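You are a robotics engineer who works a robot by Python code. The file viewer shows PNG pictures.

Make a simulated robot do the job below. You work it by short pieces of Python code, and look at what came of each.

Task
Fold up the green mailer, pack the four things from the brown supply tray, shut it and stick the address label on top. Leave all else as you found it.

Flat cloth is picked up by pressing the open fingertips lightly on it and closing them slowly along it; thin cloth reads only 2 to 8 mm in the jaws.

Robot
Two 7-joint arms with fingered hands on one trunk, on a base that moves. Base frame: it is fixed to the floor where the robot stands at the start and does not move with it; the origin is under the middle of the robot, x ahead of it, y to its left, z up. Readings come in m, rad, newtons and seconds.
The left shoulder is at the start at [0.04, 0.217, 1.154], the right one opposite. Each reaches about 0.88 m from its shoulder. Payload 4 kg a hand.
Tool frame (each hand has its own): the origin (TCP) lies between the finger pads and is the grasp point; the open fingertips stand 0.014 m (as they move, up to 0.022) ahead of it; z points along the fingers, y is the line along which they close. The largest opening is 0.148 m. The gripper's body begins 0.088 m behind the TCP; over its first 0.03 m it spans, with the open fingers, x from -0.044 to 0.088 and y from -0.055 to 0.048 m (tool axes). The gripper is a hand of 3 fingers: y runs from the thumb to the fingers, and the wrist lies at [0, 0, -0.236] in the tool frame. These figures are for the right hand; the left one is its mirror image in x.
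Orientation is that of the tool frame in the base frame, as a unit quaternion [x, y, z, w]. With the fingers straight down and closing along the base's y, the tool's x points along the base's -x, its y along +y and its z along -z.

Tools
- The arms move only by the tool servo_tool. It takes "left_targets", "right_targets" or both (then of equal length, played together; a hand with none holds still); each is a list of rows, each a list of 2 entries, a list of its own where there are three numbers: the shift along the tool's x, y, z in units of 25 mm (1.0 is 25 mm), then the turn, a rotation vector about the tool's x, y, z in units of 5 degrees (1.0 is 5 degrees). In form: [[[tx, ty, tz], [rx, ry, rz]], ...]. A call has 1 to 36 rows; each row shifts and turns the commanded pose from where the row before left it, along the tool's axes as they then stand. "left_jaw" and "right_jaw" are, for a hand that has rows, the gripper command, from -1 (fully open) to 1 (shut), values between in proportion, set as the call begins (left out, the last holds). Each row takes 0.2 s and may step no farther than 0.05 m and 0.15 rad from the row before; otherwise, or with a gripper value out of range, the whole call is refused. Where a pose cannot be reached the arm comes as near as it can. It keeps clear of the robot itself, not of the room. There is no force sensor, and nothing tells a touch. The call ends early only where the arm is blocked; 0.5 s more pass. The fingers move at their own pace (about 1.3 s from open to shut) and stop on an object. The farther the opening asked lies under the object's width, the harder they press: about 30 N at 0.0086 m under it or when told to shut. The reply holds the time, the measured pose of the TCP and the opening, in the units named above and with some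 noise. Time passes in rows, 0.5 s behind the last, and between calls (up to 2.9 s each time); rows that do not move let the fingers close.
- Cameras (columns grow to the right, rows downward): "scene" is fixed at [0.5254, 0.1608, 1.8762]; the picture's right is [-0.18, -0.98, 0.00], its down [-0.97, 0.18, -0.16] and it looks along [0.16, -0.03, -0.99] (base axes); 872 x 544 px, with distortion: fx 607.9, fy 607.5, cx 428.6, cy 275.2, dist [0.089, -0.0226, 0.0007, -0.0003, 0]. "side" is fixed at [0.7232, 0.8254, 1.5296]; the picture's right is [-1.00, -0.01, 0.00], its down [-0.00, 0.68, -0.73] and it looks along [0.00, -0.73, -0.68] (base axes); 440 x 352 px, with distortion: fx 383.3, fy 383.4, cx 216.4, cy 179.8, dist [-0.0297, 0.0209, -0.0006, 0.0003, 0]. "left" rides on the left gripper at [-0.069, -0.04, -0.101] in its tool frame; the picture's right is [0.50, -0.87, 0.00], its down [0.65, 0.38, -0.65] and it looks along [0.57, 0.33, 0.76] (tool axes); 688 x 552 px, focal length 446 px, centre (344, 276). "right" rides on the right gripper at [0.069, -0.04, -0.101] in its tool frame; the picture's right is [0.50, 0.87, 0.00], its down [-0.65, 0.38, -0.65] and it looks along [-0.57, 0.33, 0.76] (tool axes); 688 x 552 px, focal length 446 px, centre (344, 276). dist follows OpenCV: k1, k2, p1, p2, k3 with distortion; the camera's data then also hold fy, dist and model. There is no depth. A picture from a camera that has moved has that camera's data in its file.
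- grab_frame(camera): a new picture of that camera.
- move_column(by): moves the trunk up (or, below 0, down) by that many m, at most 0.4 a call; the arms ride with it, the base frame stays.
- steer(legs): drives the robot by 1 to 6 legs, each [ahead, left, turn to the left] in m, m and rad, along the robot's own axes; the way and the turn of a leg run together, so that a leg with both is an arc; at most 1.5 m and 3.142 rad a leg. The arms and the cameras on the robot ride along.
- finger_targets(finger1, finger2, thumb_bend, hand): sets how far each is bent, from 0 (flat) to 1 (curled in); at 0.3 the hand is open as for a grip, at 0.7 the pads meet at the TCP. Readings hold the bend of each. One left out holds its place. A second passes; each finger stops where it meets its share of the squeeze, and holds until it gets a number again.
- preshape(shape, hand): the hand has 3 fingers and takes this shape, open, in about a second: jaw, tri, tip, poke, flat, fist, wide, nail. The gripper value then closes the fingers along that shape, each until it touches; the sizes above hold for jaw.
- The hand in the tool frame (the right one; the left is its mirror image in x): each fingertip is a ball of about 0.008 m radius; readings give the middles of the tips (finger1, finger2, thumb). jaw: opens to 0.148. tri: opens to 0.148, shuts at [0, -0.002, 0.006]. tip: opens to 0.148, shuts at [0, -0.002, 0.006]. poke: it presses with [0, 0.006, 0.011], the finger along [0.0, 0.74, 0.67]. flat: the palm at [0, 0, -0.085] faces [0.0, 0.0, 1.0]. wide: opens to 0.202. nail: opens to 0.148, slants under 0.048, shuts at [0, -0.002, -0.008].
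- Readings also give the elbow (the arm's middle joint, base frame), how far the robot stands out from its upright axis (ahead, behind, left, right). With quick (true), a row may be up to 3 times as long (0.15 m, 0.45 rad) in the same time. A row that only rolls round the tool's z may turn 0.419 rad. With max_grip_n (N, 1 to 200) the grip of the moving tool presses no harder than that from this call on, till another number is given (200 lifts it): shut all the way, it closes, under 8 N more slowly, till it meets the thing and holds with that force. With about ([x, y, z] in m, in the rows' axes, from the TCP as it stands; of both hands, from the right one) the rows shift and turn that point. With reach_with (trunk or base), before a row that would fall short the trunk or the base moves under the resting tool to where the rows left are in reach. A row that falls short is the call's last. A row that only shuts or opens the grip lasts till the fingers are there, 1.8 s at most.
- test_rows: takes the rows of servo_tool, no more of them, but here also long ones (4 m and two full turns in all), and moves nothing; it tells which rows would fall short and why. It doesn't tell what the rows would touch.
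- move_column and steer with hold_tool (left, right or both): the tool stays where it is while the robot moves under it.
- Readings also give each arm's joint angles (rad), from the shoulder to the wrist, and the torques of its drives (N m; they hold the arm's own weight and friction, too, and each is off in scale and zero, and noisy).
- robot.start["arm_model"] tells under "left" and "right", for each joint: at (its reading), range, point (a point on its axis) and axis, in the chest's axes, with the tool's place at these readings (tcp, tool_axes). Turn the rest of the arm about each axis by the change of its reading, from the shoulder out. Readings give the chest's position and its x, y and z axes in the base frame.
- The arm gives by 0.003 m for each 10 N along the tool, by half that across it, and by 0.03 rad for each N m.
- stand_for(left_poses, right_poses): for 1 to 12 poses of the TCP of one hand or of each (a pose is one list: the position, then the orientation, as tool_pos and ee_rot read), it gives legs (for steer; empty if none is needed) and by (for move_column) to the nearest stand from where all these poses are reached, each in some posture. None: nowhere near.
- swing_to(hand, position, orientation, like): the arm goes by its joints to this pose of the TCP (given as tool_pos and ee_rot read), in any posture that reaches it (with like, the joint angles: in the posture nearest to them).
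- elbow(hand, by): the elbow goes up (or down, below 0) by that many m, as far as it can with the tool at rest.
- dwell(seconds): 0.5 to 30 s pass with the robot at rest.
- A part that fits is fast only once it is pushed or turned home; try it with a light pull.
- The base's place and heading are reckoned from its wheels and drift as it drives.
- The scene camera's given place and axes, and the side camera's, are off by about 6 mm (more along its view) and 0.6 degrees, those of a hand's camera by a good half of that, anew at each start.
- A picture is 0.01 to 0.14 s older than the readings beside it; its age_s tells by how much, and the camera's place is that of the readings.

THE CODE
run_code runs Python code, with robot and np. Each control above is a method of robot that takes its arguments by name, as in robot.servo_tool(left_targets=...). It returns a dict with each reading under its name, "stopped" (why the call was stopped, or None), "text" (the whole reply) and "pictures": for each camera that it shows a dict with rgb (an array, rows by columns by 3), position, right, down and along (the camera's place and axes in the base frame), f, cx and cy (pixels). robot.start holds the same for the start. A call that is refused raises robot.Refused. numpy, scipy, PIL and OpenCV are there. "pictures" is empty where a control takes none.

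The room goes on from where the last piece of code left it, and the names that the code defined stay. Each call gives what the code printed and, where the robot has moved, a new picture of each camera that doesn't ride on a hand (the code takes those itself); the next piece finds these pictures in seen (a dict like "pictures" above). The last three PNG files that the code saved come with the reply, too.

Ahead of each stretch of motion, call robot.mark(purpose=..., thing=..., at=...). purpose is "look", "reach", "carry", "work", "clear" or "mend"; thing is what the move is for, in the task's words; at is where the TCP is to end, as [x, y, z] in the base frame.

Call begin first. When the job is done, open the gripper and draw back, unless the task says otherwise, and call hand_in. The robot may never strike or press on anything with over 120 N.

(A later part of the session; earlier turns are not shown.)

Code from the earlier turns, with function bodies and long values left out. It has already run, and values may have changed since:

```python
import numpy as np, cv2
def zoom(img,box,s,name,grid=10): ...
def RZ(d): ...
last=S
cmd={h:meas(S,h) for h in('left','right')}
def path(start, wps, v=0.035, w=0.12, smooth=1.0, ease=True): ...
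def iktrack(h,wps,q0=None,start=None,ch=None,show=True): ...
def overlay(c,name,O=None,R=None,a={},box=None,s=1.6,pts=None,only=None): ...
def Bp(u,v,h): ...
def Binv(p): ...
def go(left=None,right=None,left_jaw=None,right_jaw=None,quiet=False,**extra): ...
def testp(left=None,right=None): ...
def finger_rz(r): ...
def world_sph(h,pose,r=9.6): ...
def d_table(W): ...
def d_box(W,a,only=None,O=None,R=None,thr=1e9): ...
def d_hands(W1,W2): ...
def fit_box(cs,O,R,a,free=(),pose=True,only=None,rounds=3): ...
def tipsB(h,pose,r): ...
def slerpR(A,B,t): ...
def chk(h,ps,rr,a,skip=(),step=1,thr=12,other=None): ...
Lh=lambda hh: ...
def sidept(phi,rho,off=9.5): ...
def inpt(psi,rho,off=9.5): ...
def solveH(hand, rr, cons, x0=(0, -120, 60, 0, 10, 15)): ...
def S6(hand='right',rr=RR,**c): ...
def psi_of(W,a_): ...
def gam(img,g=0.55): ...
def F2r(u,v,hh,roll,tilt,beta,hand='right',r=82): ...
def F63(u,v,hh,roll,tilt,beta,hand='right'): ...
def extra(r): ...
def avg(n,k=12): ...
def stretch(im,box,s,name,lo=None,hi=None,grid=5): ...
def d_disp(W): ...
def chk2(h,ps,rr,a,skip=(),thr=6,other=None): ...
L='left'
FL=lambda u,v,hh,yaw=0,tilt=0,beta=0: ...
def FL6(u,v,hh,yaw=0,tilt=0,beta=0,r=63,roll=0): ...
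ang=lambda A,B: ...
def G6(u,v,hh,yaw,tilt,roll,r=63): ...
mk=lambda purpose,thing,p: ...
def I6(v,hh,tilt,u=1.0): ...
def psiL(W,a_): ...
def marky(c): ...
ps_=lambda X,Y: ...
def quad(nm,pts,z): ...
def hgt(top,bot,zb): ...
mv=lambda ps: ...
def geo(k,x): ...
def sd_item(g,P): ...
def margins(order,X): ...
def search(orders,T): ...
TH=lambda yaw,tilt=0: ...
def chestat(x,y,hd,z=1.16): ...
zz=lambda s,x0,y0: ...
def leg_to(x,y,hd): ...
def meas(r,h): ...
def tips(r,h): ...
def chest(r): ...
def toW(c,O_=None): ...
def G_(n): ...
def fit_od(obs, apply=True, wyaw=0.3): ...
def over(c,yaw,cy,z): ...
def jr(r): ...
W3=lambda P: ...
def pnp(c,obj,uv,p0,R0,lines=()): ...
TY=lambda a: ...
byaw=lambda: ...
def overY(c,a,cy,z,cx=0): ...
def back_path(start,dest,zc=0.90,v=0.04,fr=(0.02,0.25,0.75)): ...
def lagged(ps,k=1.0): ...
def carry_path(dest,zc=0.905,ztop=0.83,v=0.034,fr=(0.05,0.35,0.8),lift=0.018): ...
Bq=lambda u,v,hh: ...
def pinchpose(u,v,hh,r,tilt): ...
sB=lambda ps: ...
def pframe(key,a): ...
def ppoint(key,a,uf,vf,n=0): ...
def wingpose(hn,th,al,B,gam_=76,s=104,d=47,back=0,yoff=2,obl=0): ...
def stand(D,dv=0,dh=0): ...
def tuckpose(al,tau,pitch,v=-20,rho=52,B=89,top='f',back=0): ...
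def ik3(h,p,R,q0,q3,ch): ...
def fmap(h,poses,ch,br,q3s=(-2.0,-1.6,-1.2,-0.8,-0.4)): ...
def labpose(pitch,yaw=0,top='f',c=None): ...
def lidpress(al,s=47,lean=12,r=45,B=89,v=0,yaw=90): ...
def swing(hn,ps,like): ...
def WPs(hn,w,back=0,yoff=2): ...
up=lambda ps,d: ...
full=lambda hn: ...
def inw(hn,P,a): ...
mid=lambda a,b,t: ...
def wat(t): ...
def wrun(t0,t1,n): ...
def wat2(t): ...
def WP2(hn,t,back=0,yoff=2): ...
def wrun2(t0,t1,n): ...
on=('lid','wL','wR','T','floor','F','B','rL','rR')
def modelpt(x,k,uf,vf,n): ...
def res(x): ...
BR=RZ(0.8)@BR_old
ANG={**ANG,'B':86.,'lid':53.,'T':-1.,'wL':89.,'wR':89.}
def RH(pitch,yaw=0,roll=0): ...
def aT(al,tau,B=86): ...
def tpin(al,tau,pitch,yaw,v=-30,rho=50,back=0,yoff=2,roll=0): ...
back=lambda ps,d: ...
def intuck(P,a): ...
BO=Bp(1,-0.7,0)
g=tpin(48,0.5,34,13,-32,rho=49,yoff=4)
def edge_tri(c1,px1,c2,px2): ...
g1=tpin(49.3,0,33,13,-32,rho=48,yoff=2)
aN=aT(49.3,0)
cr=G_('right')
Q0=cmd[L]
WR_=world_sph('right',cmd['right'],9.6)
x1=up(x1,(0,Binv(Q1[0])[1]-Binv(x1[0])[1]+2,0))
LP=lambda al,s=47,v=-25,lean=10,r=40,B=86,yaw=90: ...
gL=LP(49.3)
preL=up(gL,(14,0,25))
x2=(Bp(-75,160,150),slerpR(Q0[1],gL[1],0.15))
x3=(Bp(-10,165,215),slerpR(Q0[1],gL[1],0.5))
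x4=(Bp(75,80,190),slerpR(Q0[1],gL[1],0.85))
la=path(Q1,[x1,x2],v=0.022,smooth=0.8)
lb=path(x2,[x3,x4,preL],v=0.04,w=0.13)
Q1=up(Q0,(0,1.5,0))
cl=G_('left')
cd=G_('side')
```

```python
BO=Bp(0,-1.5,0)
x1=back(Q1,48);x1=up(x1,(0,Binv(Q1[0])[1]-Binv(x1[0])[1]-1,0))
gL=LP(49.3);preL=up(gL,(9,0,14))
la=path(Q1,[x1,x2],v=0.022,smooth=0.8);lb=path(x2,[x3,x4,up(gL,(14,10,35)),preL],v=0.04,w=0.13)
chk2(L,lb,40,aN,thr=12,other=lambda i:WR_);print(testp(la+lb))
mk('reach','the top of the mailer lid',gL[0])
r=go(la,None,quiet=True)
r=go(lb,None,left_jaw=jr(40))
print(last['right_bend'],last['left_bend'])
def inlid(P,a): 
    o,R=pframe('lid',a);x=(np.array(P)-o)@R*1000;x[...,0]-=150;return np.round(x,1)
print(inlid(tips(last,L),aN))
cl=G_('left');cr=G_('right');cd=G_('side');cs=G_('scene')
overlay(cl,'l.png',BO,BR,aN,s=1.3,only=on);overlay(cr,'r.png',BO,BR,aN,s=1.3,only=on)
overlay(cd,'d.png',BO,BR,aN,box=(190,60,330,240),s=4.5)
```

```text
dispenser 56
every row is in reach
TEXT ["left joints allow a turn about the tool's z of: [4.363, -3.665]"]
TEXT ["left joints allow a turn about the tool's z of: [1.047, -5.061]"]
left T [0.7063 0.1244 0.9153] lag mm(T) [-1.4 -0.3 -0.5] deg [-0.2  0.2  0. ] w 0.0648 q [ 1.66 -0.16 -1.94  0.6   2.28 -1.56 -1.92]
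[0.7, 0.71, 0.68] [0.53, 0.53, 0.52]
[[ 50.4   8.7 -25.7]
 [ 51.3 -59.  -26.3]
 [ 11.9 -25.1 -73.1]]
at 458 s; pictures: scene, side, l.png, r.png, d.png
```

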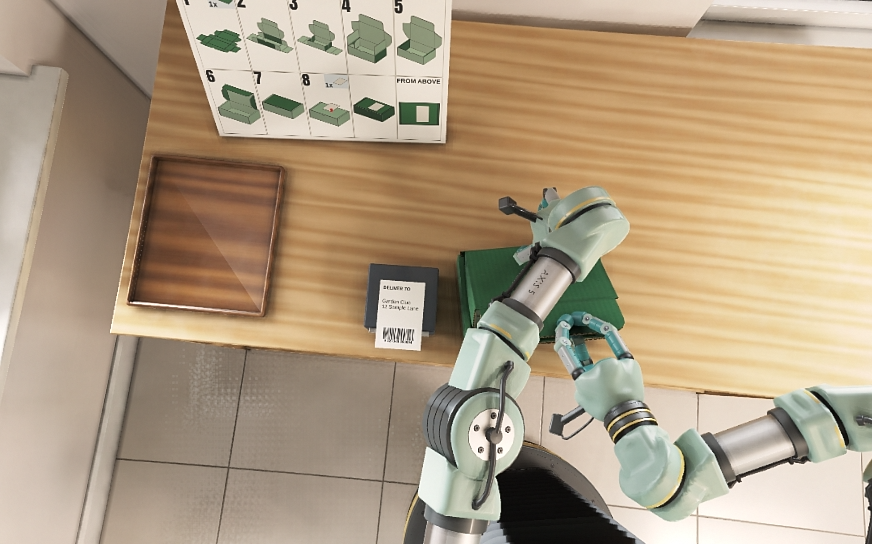

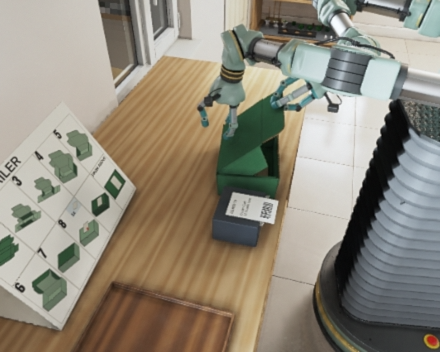

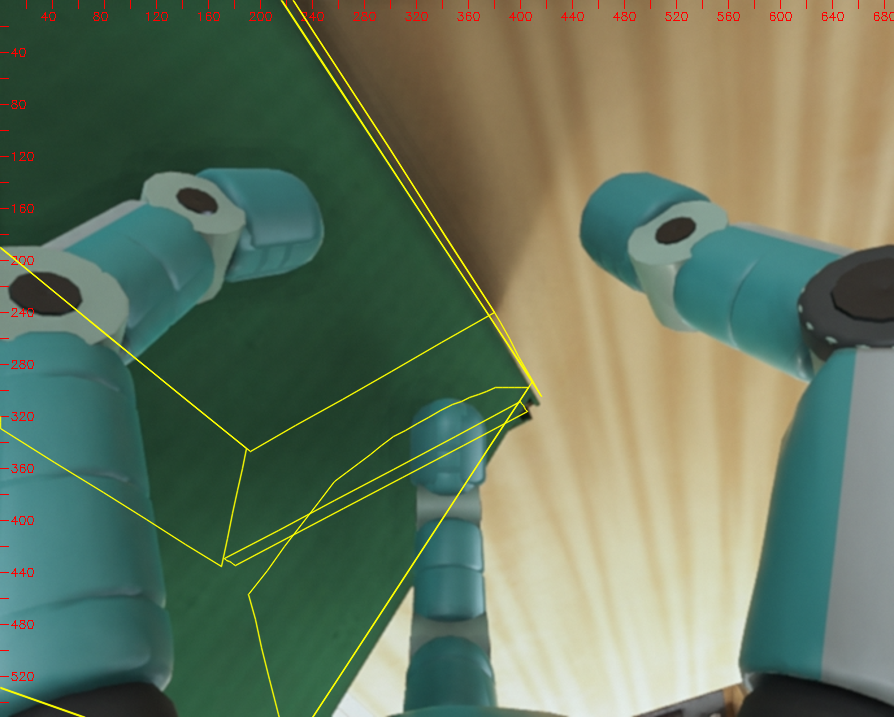

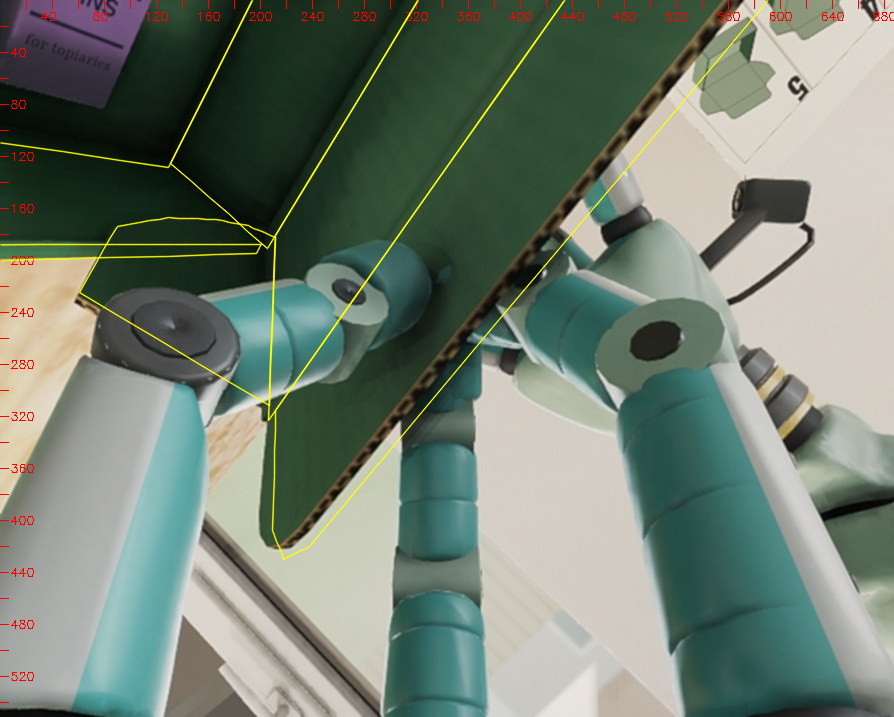

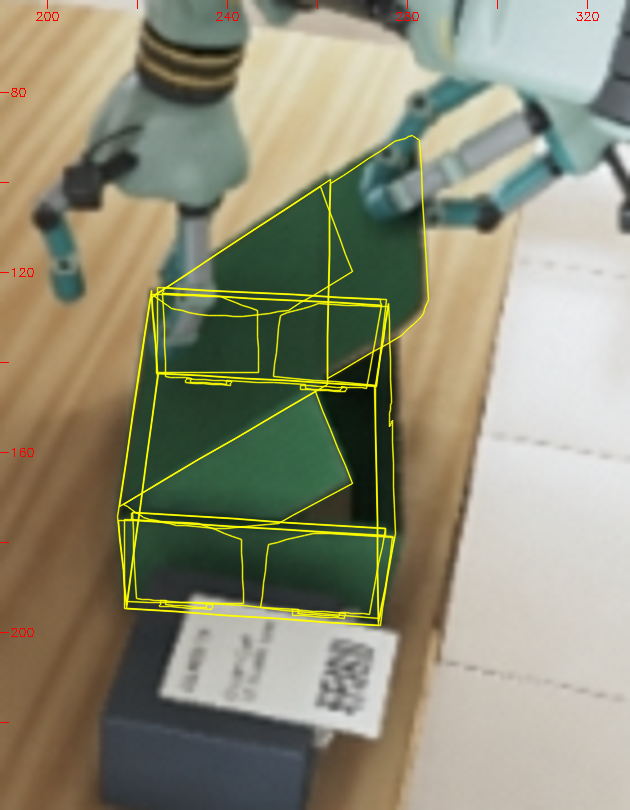

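```python
TG=np.array([(49.3,0,33,13),(49.3,22,18,11),(49.3,45,3,9),(49.3,65,-8,8),(49.3,88,-14,7)])
def tw(t): return [np.interp(t,np.arange(len(TG)),TG[:,i]) for i in range(4)]
TP=lambda t:tpin(*tw(t),v=-30.5,rho=48,yoff=2)
ease=lambda t0,t1,n:t0+(t1-t0)*(0.5-0.5*np.cos(np.linspace(0,np.pi,n+1)))[1:]*0.5+(t1-t0)*np.linspace(0,1,n+1)[1:]*0.5
WLg=world_sph(L,gL,40)
for t in np.arange(0,4.1,0.5):
    w=tw(t);print(np.round(w),end=' ');W=world_sph('right',TP(t),9.6);print(np.round(Binv(TP(t)[0])),d_box(W,aT(w[0],w[1]),thr=15),d_table(W),d_hands(W,WLg))
pr=[TP(t) for t in ease(0,4,22)];print(testp([gL],pr))
```

```text
[49.  0. 33. 13.] [-72. -31. 209.] {'T': (-5.4, 'thd')} (186.6, 'thd') (60, 'f2d', 'palm')
[49. 11. 26. 12.] [-78. -31. 201.] {'T': (-5.4, 'thd')} (171.5, 'thm') (67, 'f2d', 'palm')
[49. 22. 18. 11.] [-82. -31. 192.] {'T': (-5.5, 'thd')} (155.9, 'thm') (73, 'f2d', 'palm')
[49. 34. 10. 10.] [-85. -31. 182.] {'T': (-5.5, 'thd')} (139.6, 'thm') (78, 'f2d', 'palm')
[49. 45.  3.  9.] [-86. -31. 171.] {'T': (-5.5, 'thd')} (123.6, 'thm') (83, 'f2d', 'palm')
[49. 55. -2.  8.] [-85. -31. 163.] {'T': (-5.5, 'thd')} (111.0, 'thm') (86, 'f2d', 'palm')
[49. 65. -8.  8.] [-83. -31. 154.] {'T': (-5.6, 'thd')} (98.9, 'thp') (88, 'f2d', 'palm')
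[ 49.  76. -11.   8.] [-78. -31. 145.] {'T': (-5.8, 'thd')} (85.8, 'cam') (89, 'f2d', 'palm')
[ 49.  88. -14.   7.] [-72. -31. 138.] {'F': (13.7, 'thm'), 'T': (-6.2, 'thd')} (69.9, 'cam') (88, 'f2d', 'palm')
every row is in reach
at 458 s; pictures: scene, side
```

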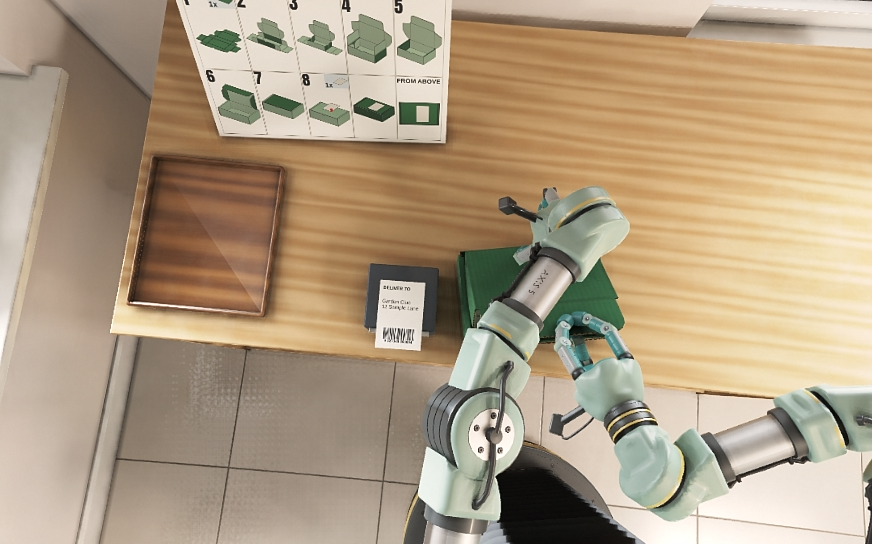

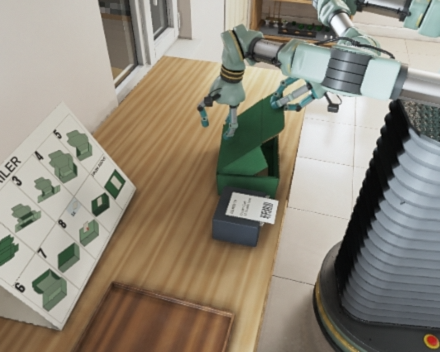

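```python
TG=np.array([(49.3,0,33,13),(49.3,22,21,11),(49.3,45,9,9),(49.3,62,2,7),(49.3,78,-3,6)])
w=tw(4);W=world_sph('right',TP(4),(9.6,9.6,36));print(d_box(W,aT(w[0],w[1]),thr=25))
pr=[TP(t) for t in ease(0,2,10)];pl=path(cmd[L],[up(gL,(1,0,0.5))],v=0.004)
print(len(pl))
mk('work','fold in the tuck flap of the mailer lid',pr[-1][0])
r=go(pl,pr)
w=tw(2);aN=aT(w[0],w[1])
print(last['right_bend'],last['left_bend'],inlid(tips(last,L),aN),intuck(tips(last,'right'),aN))
cl=G_('left');cr=G_('right');cd=G_('side');cs=G_('scene')
overlay(cl,'l.png',BO,BR,aN,s=1.3,only=on);overlay(cr,'r.png',BO,BR,aN,s=1.3,only=on)
overlay(cd,'d.png',BO,BR,aN,box=(190,60,330,240),s=4.5)
```

```text
{'F': (15.0, 'thm'), 'T': (-3.6, 'f2d')}
5
TEXT ["left joints allow a turn about the tool's z of: [1.222, -5.061]", "right joints allow a turn about the tool's z of: [2.094, -6.283]"]
left T [0.6971 0.1224 0.903 ] lag mm(T) [-2.8 -0.8  0.7] deg [-0.1  0.3  0. ] w 0.0648 q [ 1.69 -0.13 -2.01  0.71  2.3  -1.48 -1.88]
right T [0.5432 0.0892 0.9561] lag mm(T) [-1.3 -0.2  3. ] deg [-0.1  0.2  0.1] w 0.0031 q [ 1.25  0.42 -1.9   2.37  0.49 -2.3   2.55]
[0.7, 0.71, 0.68] [0.53, 0.53, 0.52] [[ 49.6   8.4 -10.3]
 [ 50.4 -59.3 -10.9]
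 [ 11.  -25.4 -57.6]] [[ 49.  -24.9 -12.8]
 [ 46.9 -35.5 -10.1]
 [ 52.  -30.8   1.9]]
at 461 s; pictures: scene, side, l.png, r.png, d.png
```

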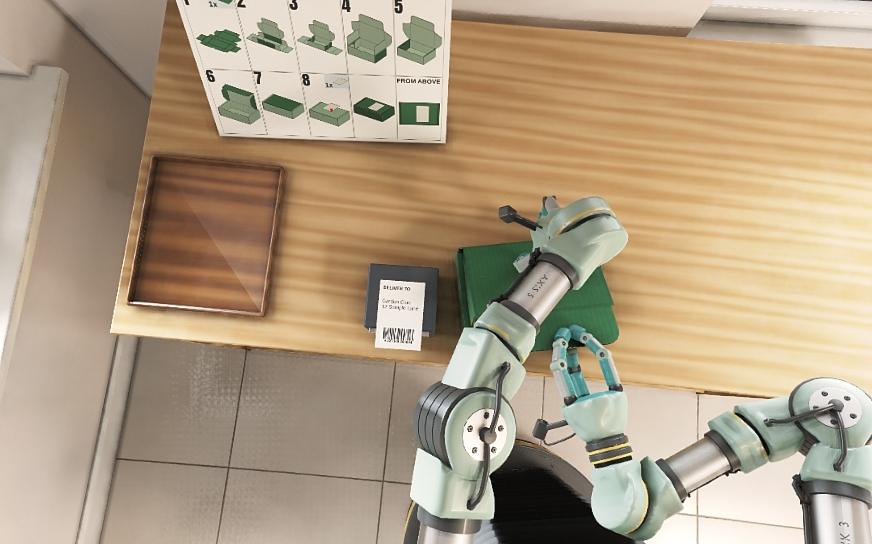

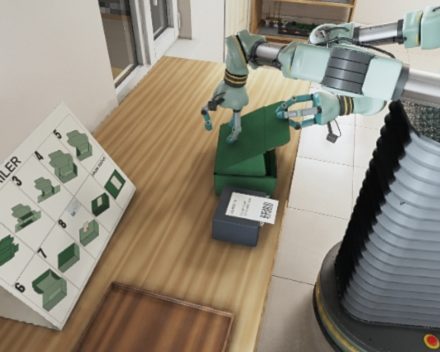

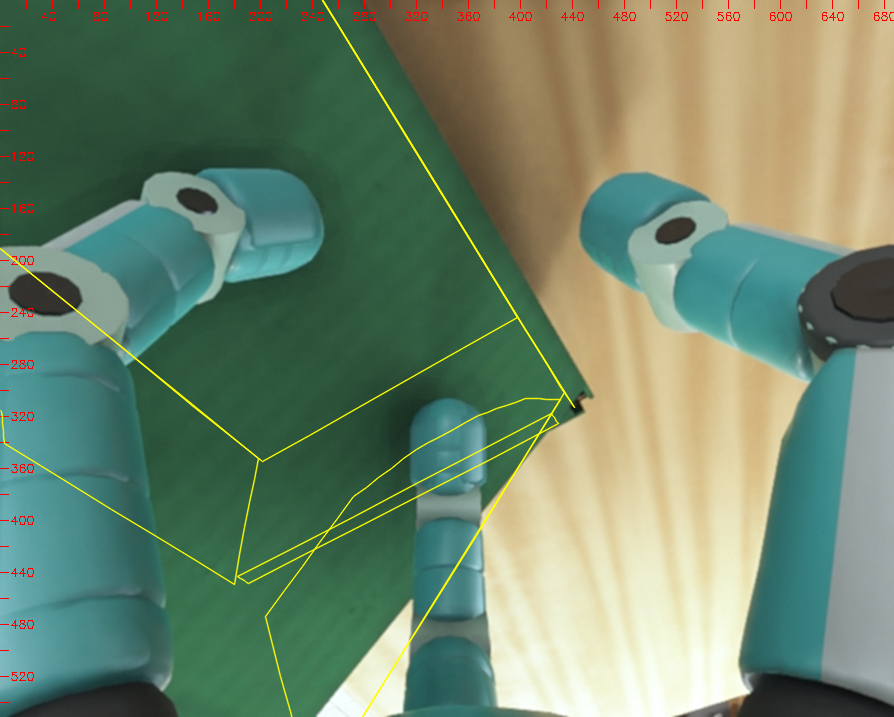

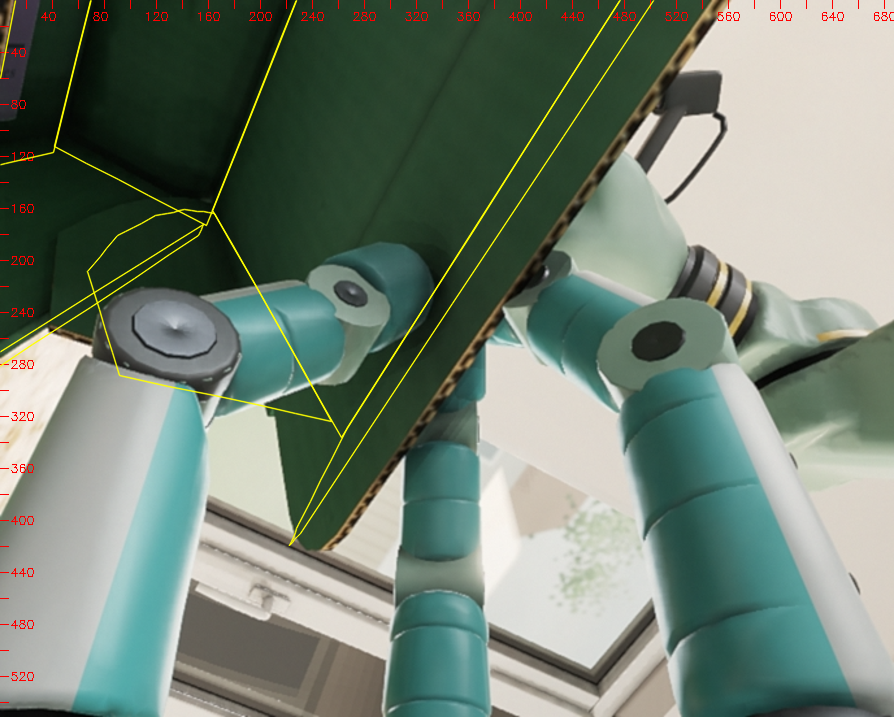

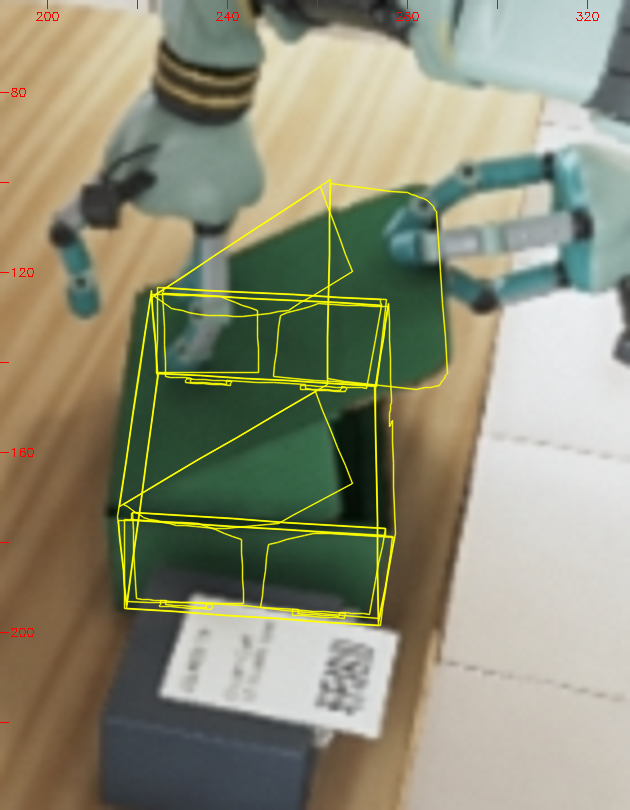

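```python
O3,R3,a3=fit_box([cs,cd],Bp(7,0,0),BR,aT(58,10),free=('B','lid','T'),rounds=5);print(np.round(Binv(O3),1),a3['B']+a3['lid']-90)
overlay(cs,'a.png',O3,R3,a3,box=(430,220,660,370),s=4.5)
overlay(cd,'d.png',O3,R3,a3,box=(190,60,330,240),s=4.5)
overlay(cr,'r.png',O3,R3,a3,s=1.3,only=on)
print(finger_rz(40),finger_rz(10))
```

```text
fit: inliers 0.57 pose [0.6297 0.1349 0.781 ] 10.76 {'B': 84.6, 'lid': 64.4, 'T': 2.5}
[ 5.9 -1.4  0. ] 58.96120711081079
[[ 36.     -92.    ]
 [ 61.3333 -42.75  ]
 [ 51.9167 -11.75  ]
 [ 41.       6.5   ]] [[ 36.     -92.    ]
 [ 43.2449 -38.5544]
 [ 24.8605 -10.0204]
 [ 11.       6.5   ]]
at 461 s; pictures: a.png, d.png, r.png
```

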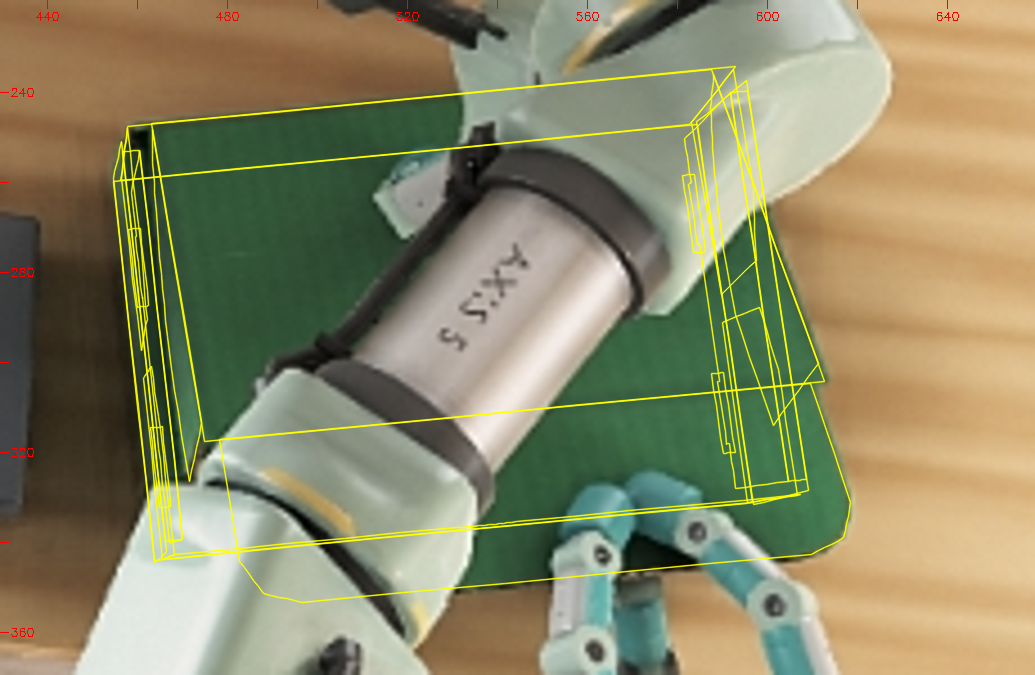

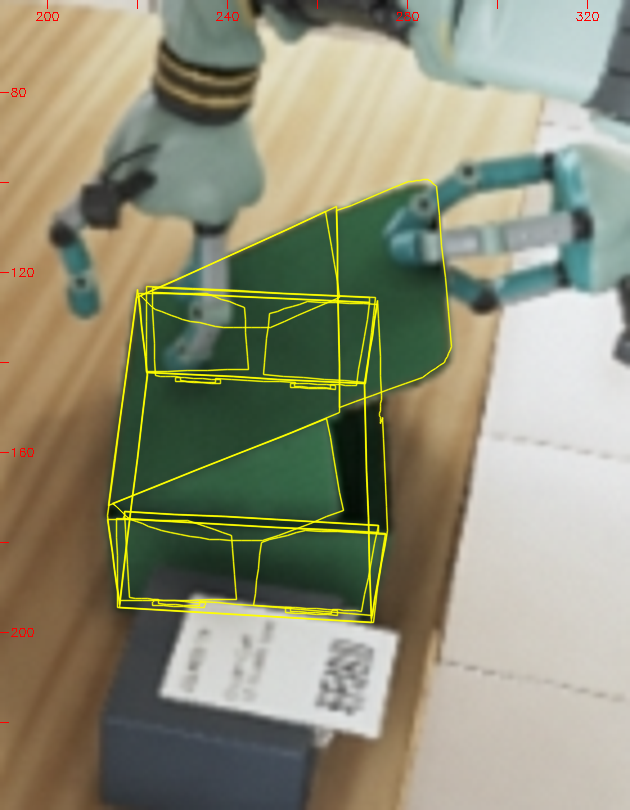

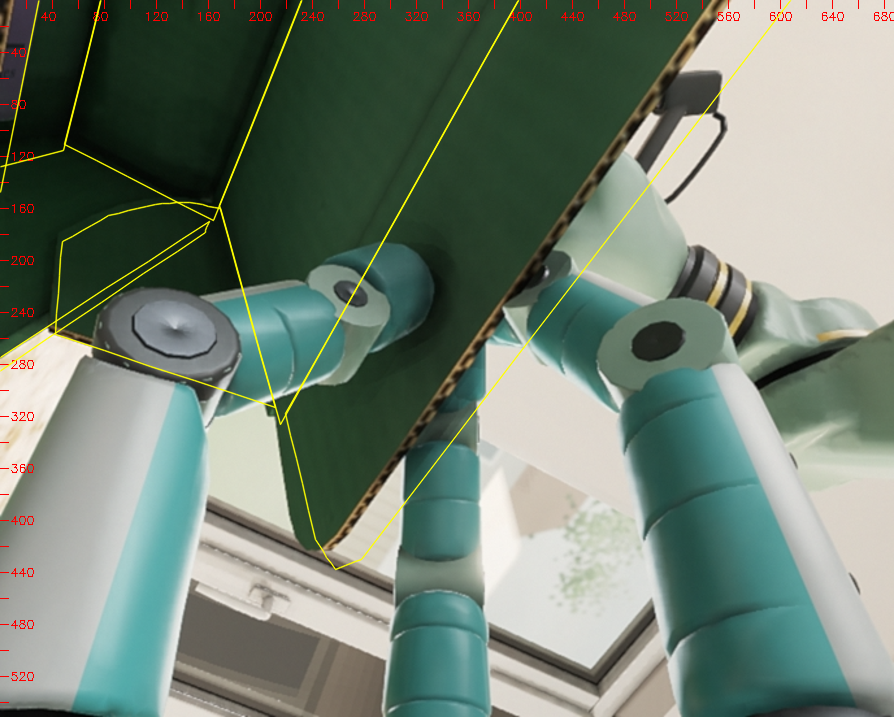

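```python
BO=Bp(6,-1.4,0);BR=RZ(0.5)@BR
Bn=84.6
def aT(al,tau,B=None): B=Bn if B is None else B;return {**ANG,'B':B,'lid':al+90-B,'T':tau}
aN=aT(59,8);print(intuck(tips(last,'right'),aN),inlid(tips(last,L),aN))
for lean,v in((15,-12),(20,-12),(25,-12),(20,-25)):
    gH=LP(59,s=14,v=v,lean=lean,B=Bn)
    ps=path(cmd[L],[up(gH,(3,0,8)),gH],v=0.012)
    print(lean,v,testp(ps),d_box(world_sph(L,gH,40),aT(50,60),thr=8));iktrack(L,[gH])
print(np.round(Binv(cmd['right'][0]),1),np.round(Binv(tpin(59,8,9,8.5,v=-29,rho=48)[0]),1),np.round(Binv(meas(last,'right')[0]),1))
```

```text
[[ 51.2 -22.7 -10.8]
 [ 48.1 -33.4  -9.4]
 [ 47.  -28.6   3.7]] [[ 53.8   9.4 -14.7]
 [ 55.  -58.3 -15.1]
 [  8.1 -24.9 -54.6]]
15 -12 every row is in reach {'B': (7.7, 'f2d'), 'lid': (-2.8, 'f1d')}
left [ 1.61 -0.16 -2.03  0.58  2.19 -1.37 -1.98] err 0.000 elbow [0.46 0.13 1.16] wrist [ 0.68 -0.05  1.11]
20 -12 every row is in reach {'B': (7.7, 'f2d'), 'lid': (-2.8, 'f1d')}
left [ 1.67 -0.09 -2.1   0.81  2.07 -1.23 -1.84] err 0.000 elbow [0.47 0.15 1.17] wrist [ 0.66 -0.05  1.1 ]
25 -12 every row is in reach {'B': (7.6, 'f2d'), 'lid': (-2.8, 'f1d')}
left [ 1.72 -0.07 -2.16  0.97  1.94 -1.11 -1.7 ] err 0.000 elbow [0.47 0.16 1.19] wrist [ 0.64 -0.05  1.1 ]
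20 -25 every row is in reach {'B': (7.7, 'f2d'), 'lid': (-2.8, 'f1d')}
left [ 1.66 -0.13 -2.09  0.75  2.08 -1.25 -1.85] err 0.000 elbow [0.47 0.13 1.17] wrist [ 0.65 -0.06  1.1 ]
[-92.2 -29.2 172.1] [-94.7 -29.8 173.5] [-93.5 -29.1 175.1]
at 461 s; pictures: scene, side
```

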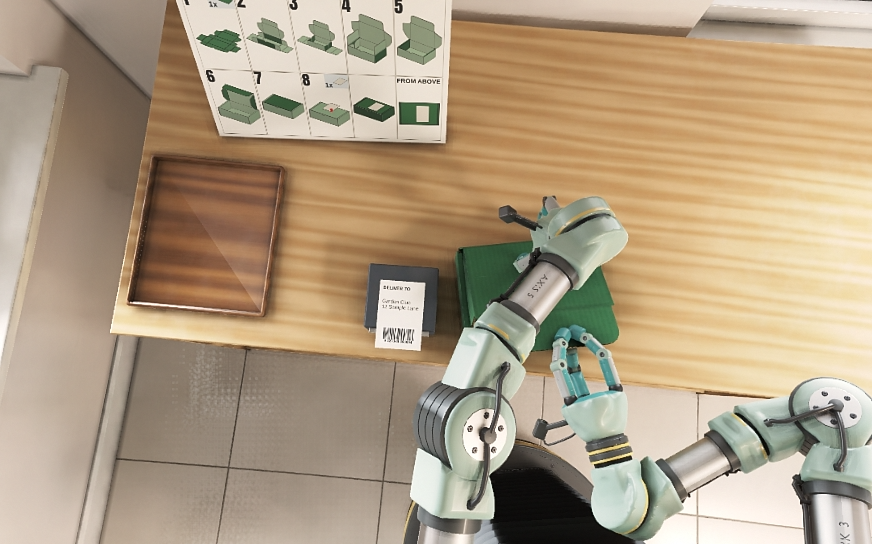

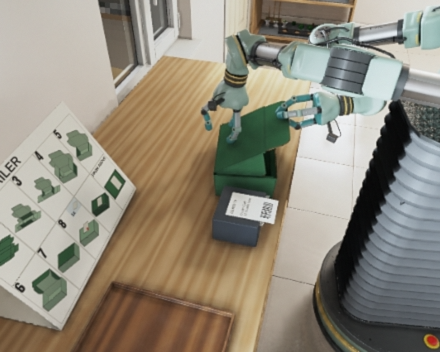

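```python
gH=LP(59,s=15,v=-20,lean=18,B=Bn)
pl=path(cmd[L],[up(gH,(-8,0,14)),up(gH,(0,0,3)),up(gH,(0,0,-3.5))],v=0.012,smooth=0.8)
chk(L,pl[:-2],40,aN,thr=1)
mk('reach','the hinge of the mailer lid, to brace the mailer',gH[0])
r=go(pl,None)
print(last['left_bend'],inlid(tips(last,L),aN))
TG=np.array([(59,8,9,8.5),(57.3,27,7,8),(54.5,46,3,7.5),(52,63,-1,7),(50.5,79,-4,6)])
TP=lambda t:tpin(*tw(t),v=-28.5,rho=46,yoff=1)
pr=path(cmd['right'],[TP(t) for t in np.linspace(0.25,2,8)],v=0.002,smooth=0.8)
print(len(pr),np.round([Binv(p[0]) for p in pr],1).tolist())
cl=G_('left');overlay(cl,'l.png',BO,BR,aN,s=1.3,only=on)
```

```text
TEXT ["left joints allow a turn about the tool's z of: [1.222, -5.061]"]
left T [0.7231 0.1312 0.8817] lag mm(T) [-2.3 -1.1  2.9] deg [-0.1  0.2 -0.4] w 0.0647 q [ 1.66 -0.12 -2.06  0.77  2.1  -1.3  -1.86]
[0.53, 0.53, 0.52] [[ 16.7  13.3 -10.7]
 [ 17.9 -55.  -10.3]
 [-22.7 -21.  -55. ]]
11 [[-92.7, -29.2, 171.2], [-93.7, -29.3, 169.6], [-94.2, -29.3, 167.8], [-94.4, -29.3, 165.9], [-94.6, -29.3, 164.1], [-94.5, -29.3, 162.2], [-94.0, -29.3, 160.4], [-93.2, -29.3, 158.7], [-92.2, -29.3, 157.1], [-91.1, -29.3, 155.6], [-90.5, -29.3, 154.8]]
at 463 s; pictures: scene, side, l.png
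```

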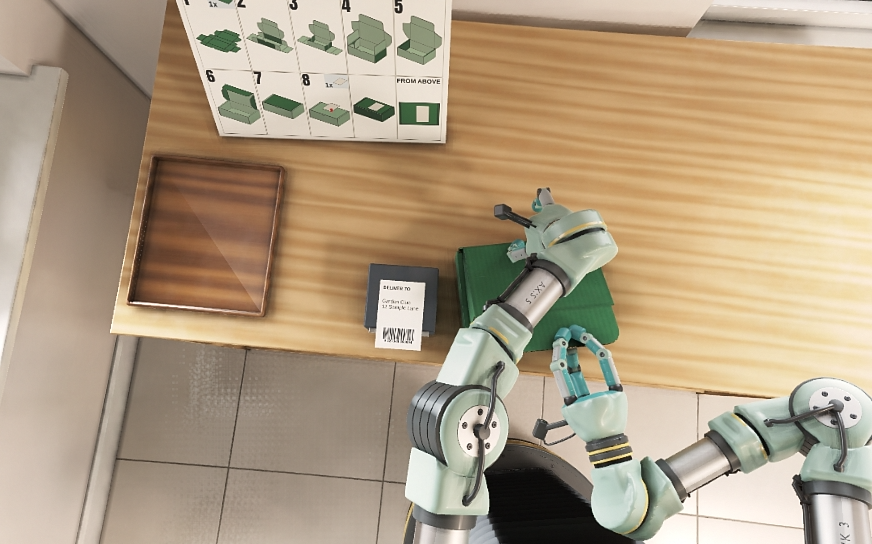

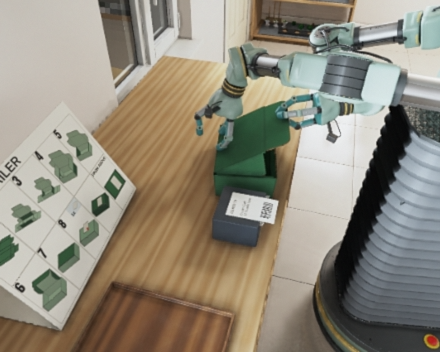

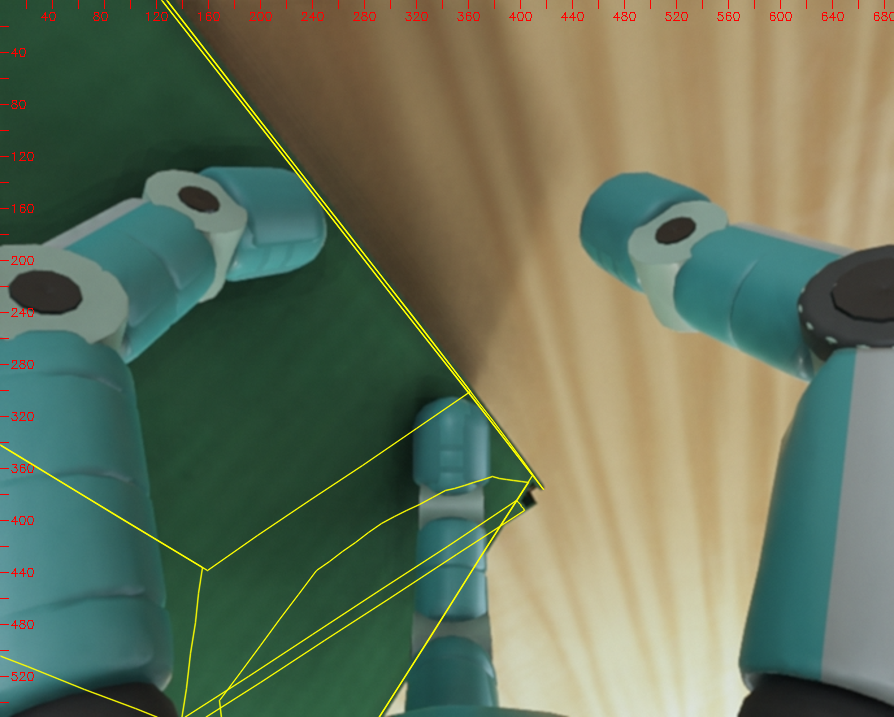

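```python
TPc=lambda t,c=3.5:up(TP(t),(c*0.85*min(1,t*2),0,-c*0.45*min(1,t*2)))
pr=path(cmd['right'],[TPc(t) for t in np.linspace(0.3,2.6,8)],v=0.004,smooth=0.8);print(len(pr))
mk('work','fold in the tuck flap of the mailer lid',pr[-1][0])
r=go(None,pr)
w=tw(2.6);aN=aT(w[0],w[1])
print(last['right_bend'],last['left_bend'],inlid(tips(last,L),aN),intuck(tips(last,'right'),aN))
cl=G_('left');cr=G_('right');cd=G_('side');cs=G_('scene')
overlay(cl,'l.png',BO,BR,aN,s=1.3,only=on);overlay(cr,'r.png',BO,BR,aN,s=1.3,only=on)
overlay(cd,'d.png',BO,BR,aN,box=(190,60,330,240),s=4.5)
```

```text
8
TEXT ["right joints allow a turn about the tool's z of: [1.745, -6.283]"]
right T [0.5473 0.0905 0.933 ] lag mm(T) [-5.6 -0.4  2.7] deg [ 0.1 -0.1 -0. ] w 0.0031 q [ 1.15  0.41 -1.97  2.23  0.2  -2.26  2.56]
[0.7, 0.7, 0.69] [0.53, 0.54, 0.52] [[ 16.6  16.1 -11.7]
 [ 16.7 -53.  -11.3]
 [-16.  -19.2 -60.2]] [[ 46.1 -21.5 -10.8]
 [ 45.  -31.5 -10. ]
 [ 52.  -28.4   1.5]]
at 465 s; pictures: scene, side, l.png, r.png, d.png
```

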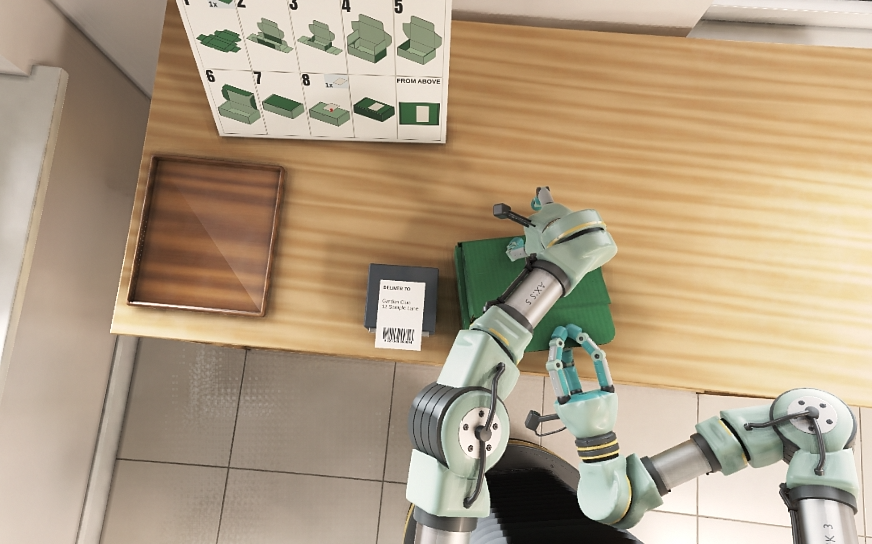

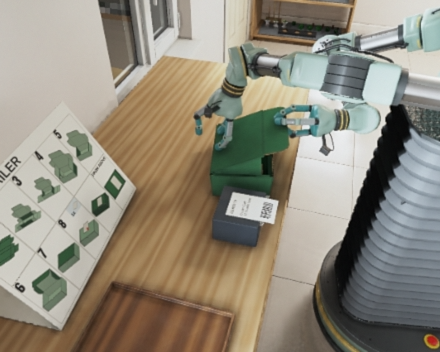

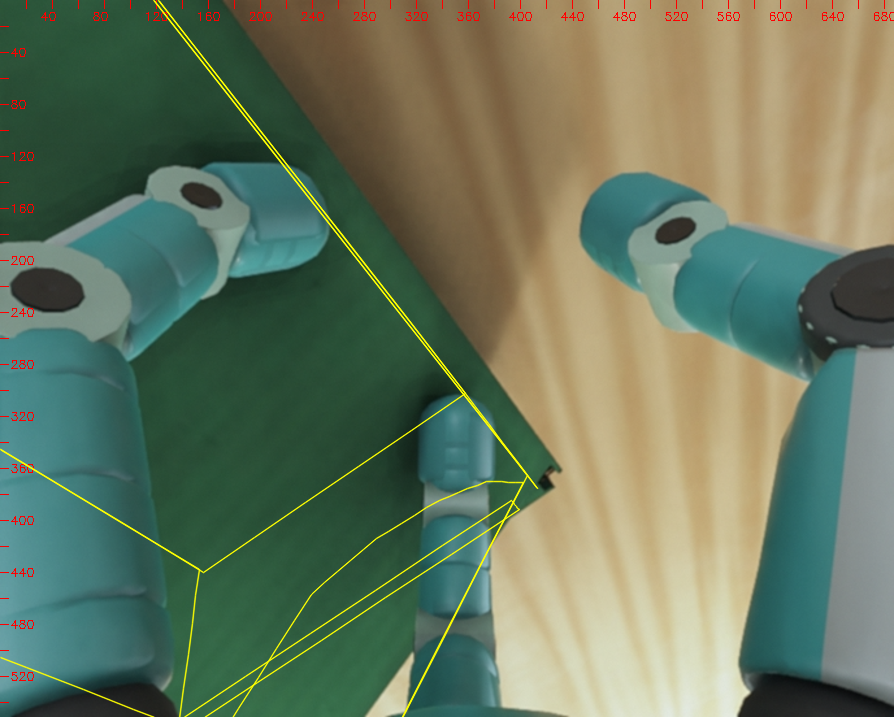

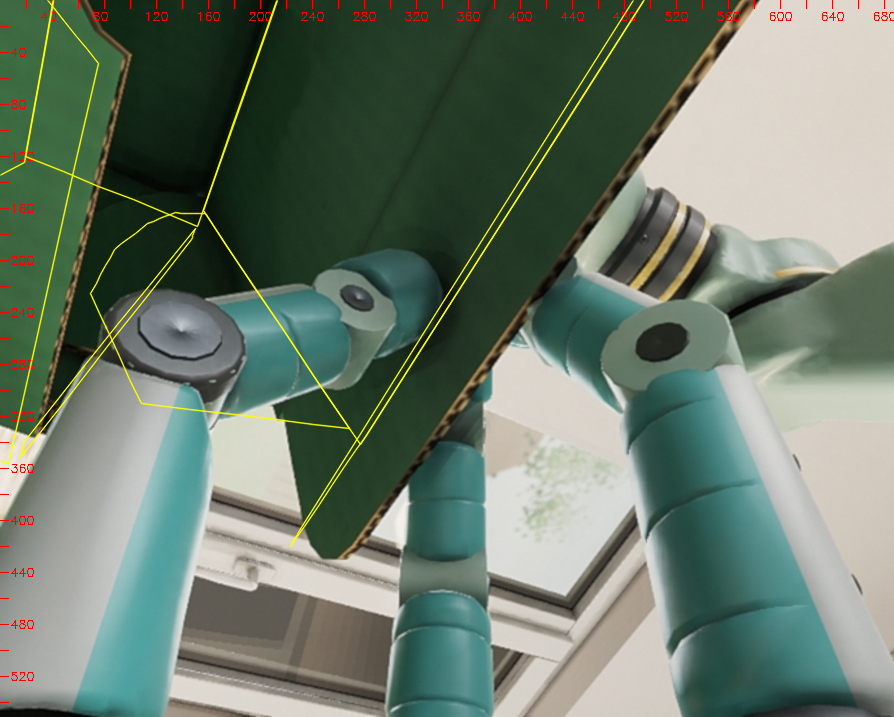

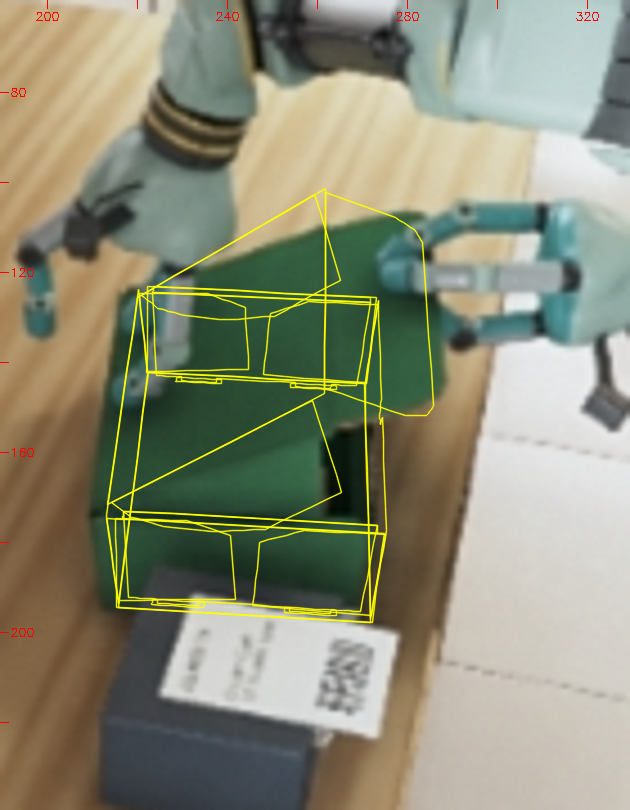

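```python
O3,R3,a3=fit_box([cs,cd],Bp(9,0,0),BR,aT(66,8),free=('B','lid','T'),rounds=5);print(np.round(Binv(O3),1),a3['B']+a3['lid']-90)
cdm=avg('side',10);cdm['rgb']=cdm['rgb'].astype(np.uint8)
zoom(gam(cdm['rgb'],0.75),(200,90,310,205),8,'d.png')
overlay(cs,'a.png',O3,R3,a3,box=(430,220,660,370),s=4.5)
crm=avg('right',8);crm['rgb']=crm['rgb'].astype(np.uint8)
zoom(gam(crm['rgb'],0.55),(0,0,688,552),1.5,'r.png',grid=20)
print(last['right_joint torques'],last['left_joint torques'])
```

```text
fit: inliers 0.55 pose [0.6395 0.1372 0.781 ] 11.06 {'B': 84.2, 'lid': 70.5, 'T': 4.7}
[10.   0.5  0. ] 64.66274007581694
[14.09, 2.5, 5.68, -0.09, 0.5, 0.43, 0.09] [16.08, -1.05, 3.05, 0.9, 1.46, -0.72, 0.05]
at 465 s; pictures: d.png, a.png, r.png
```

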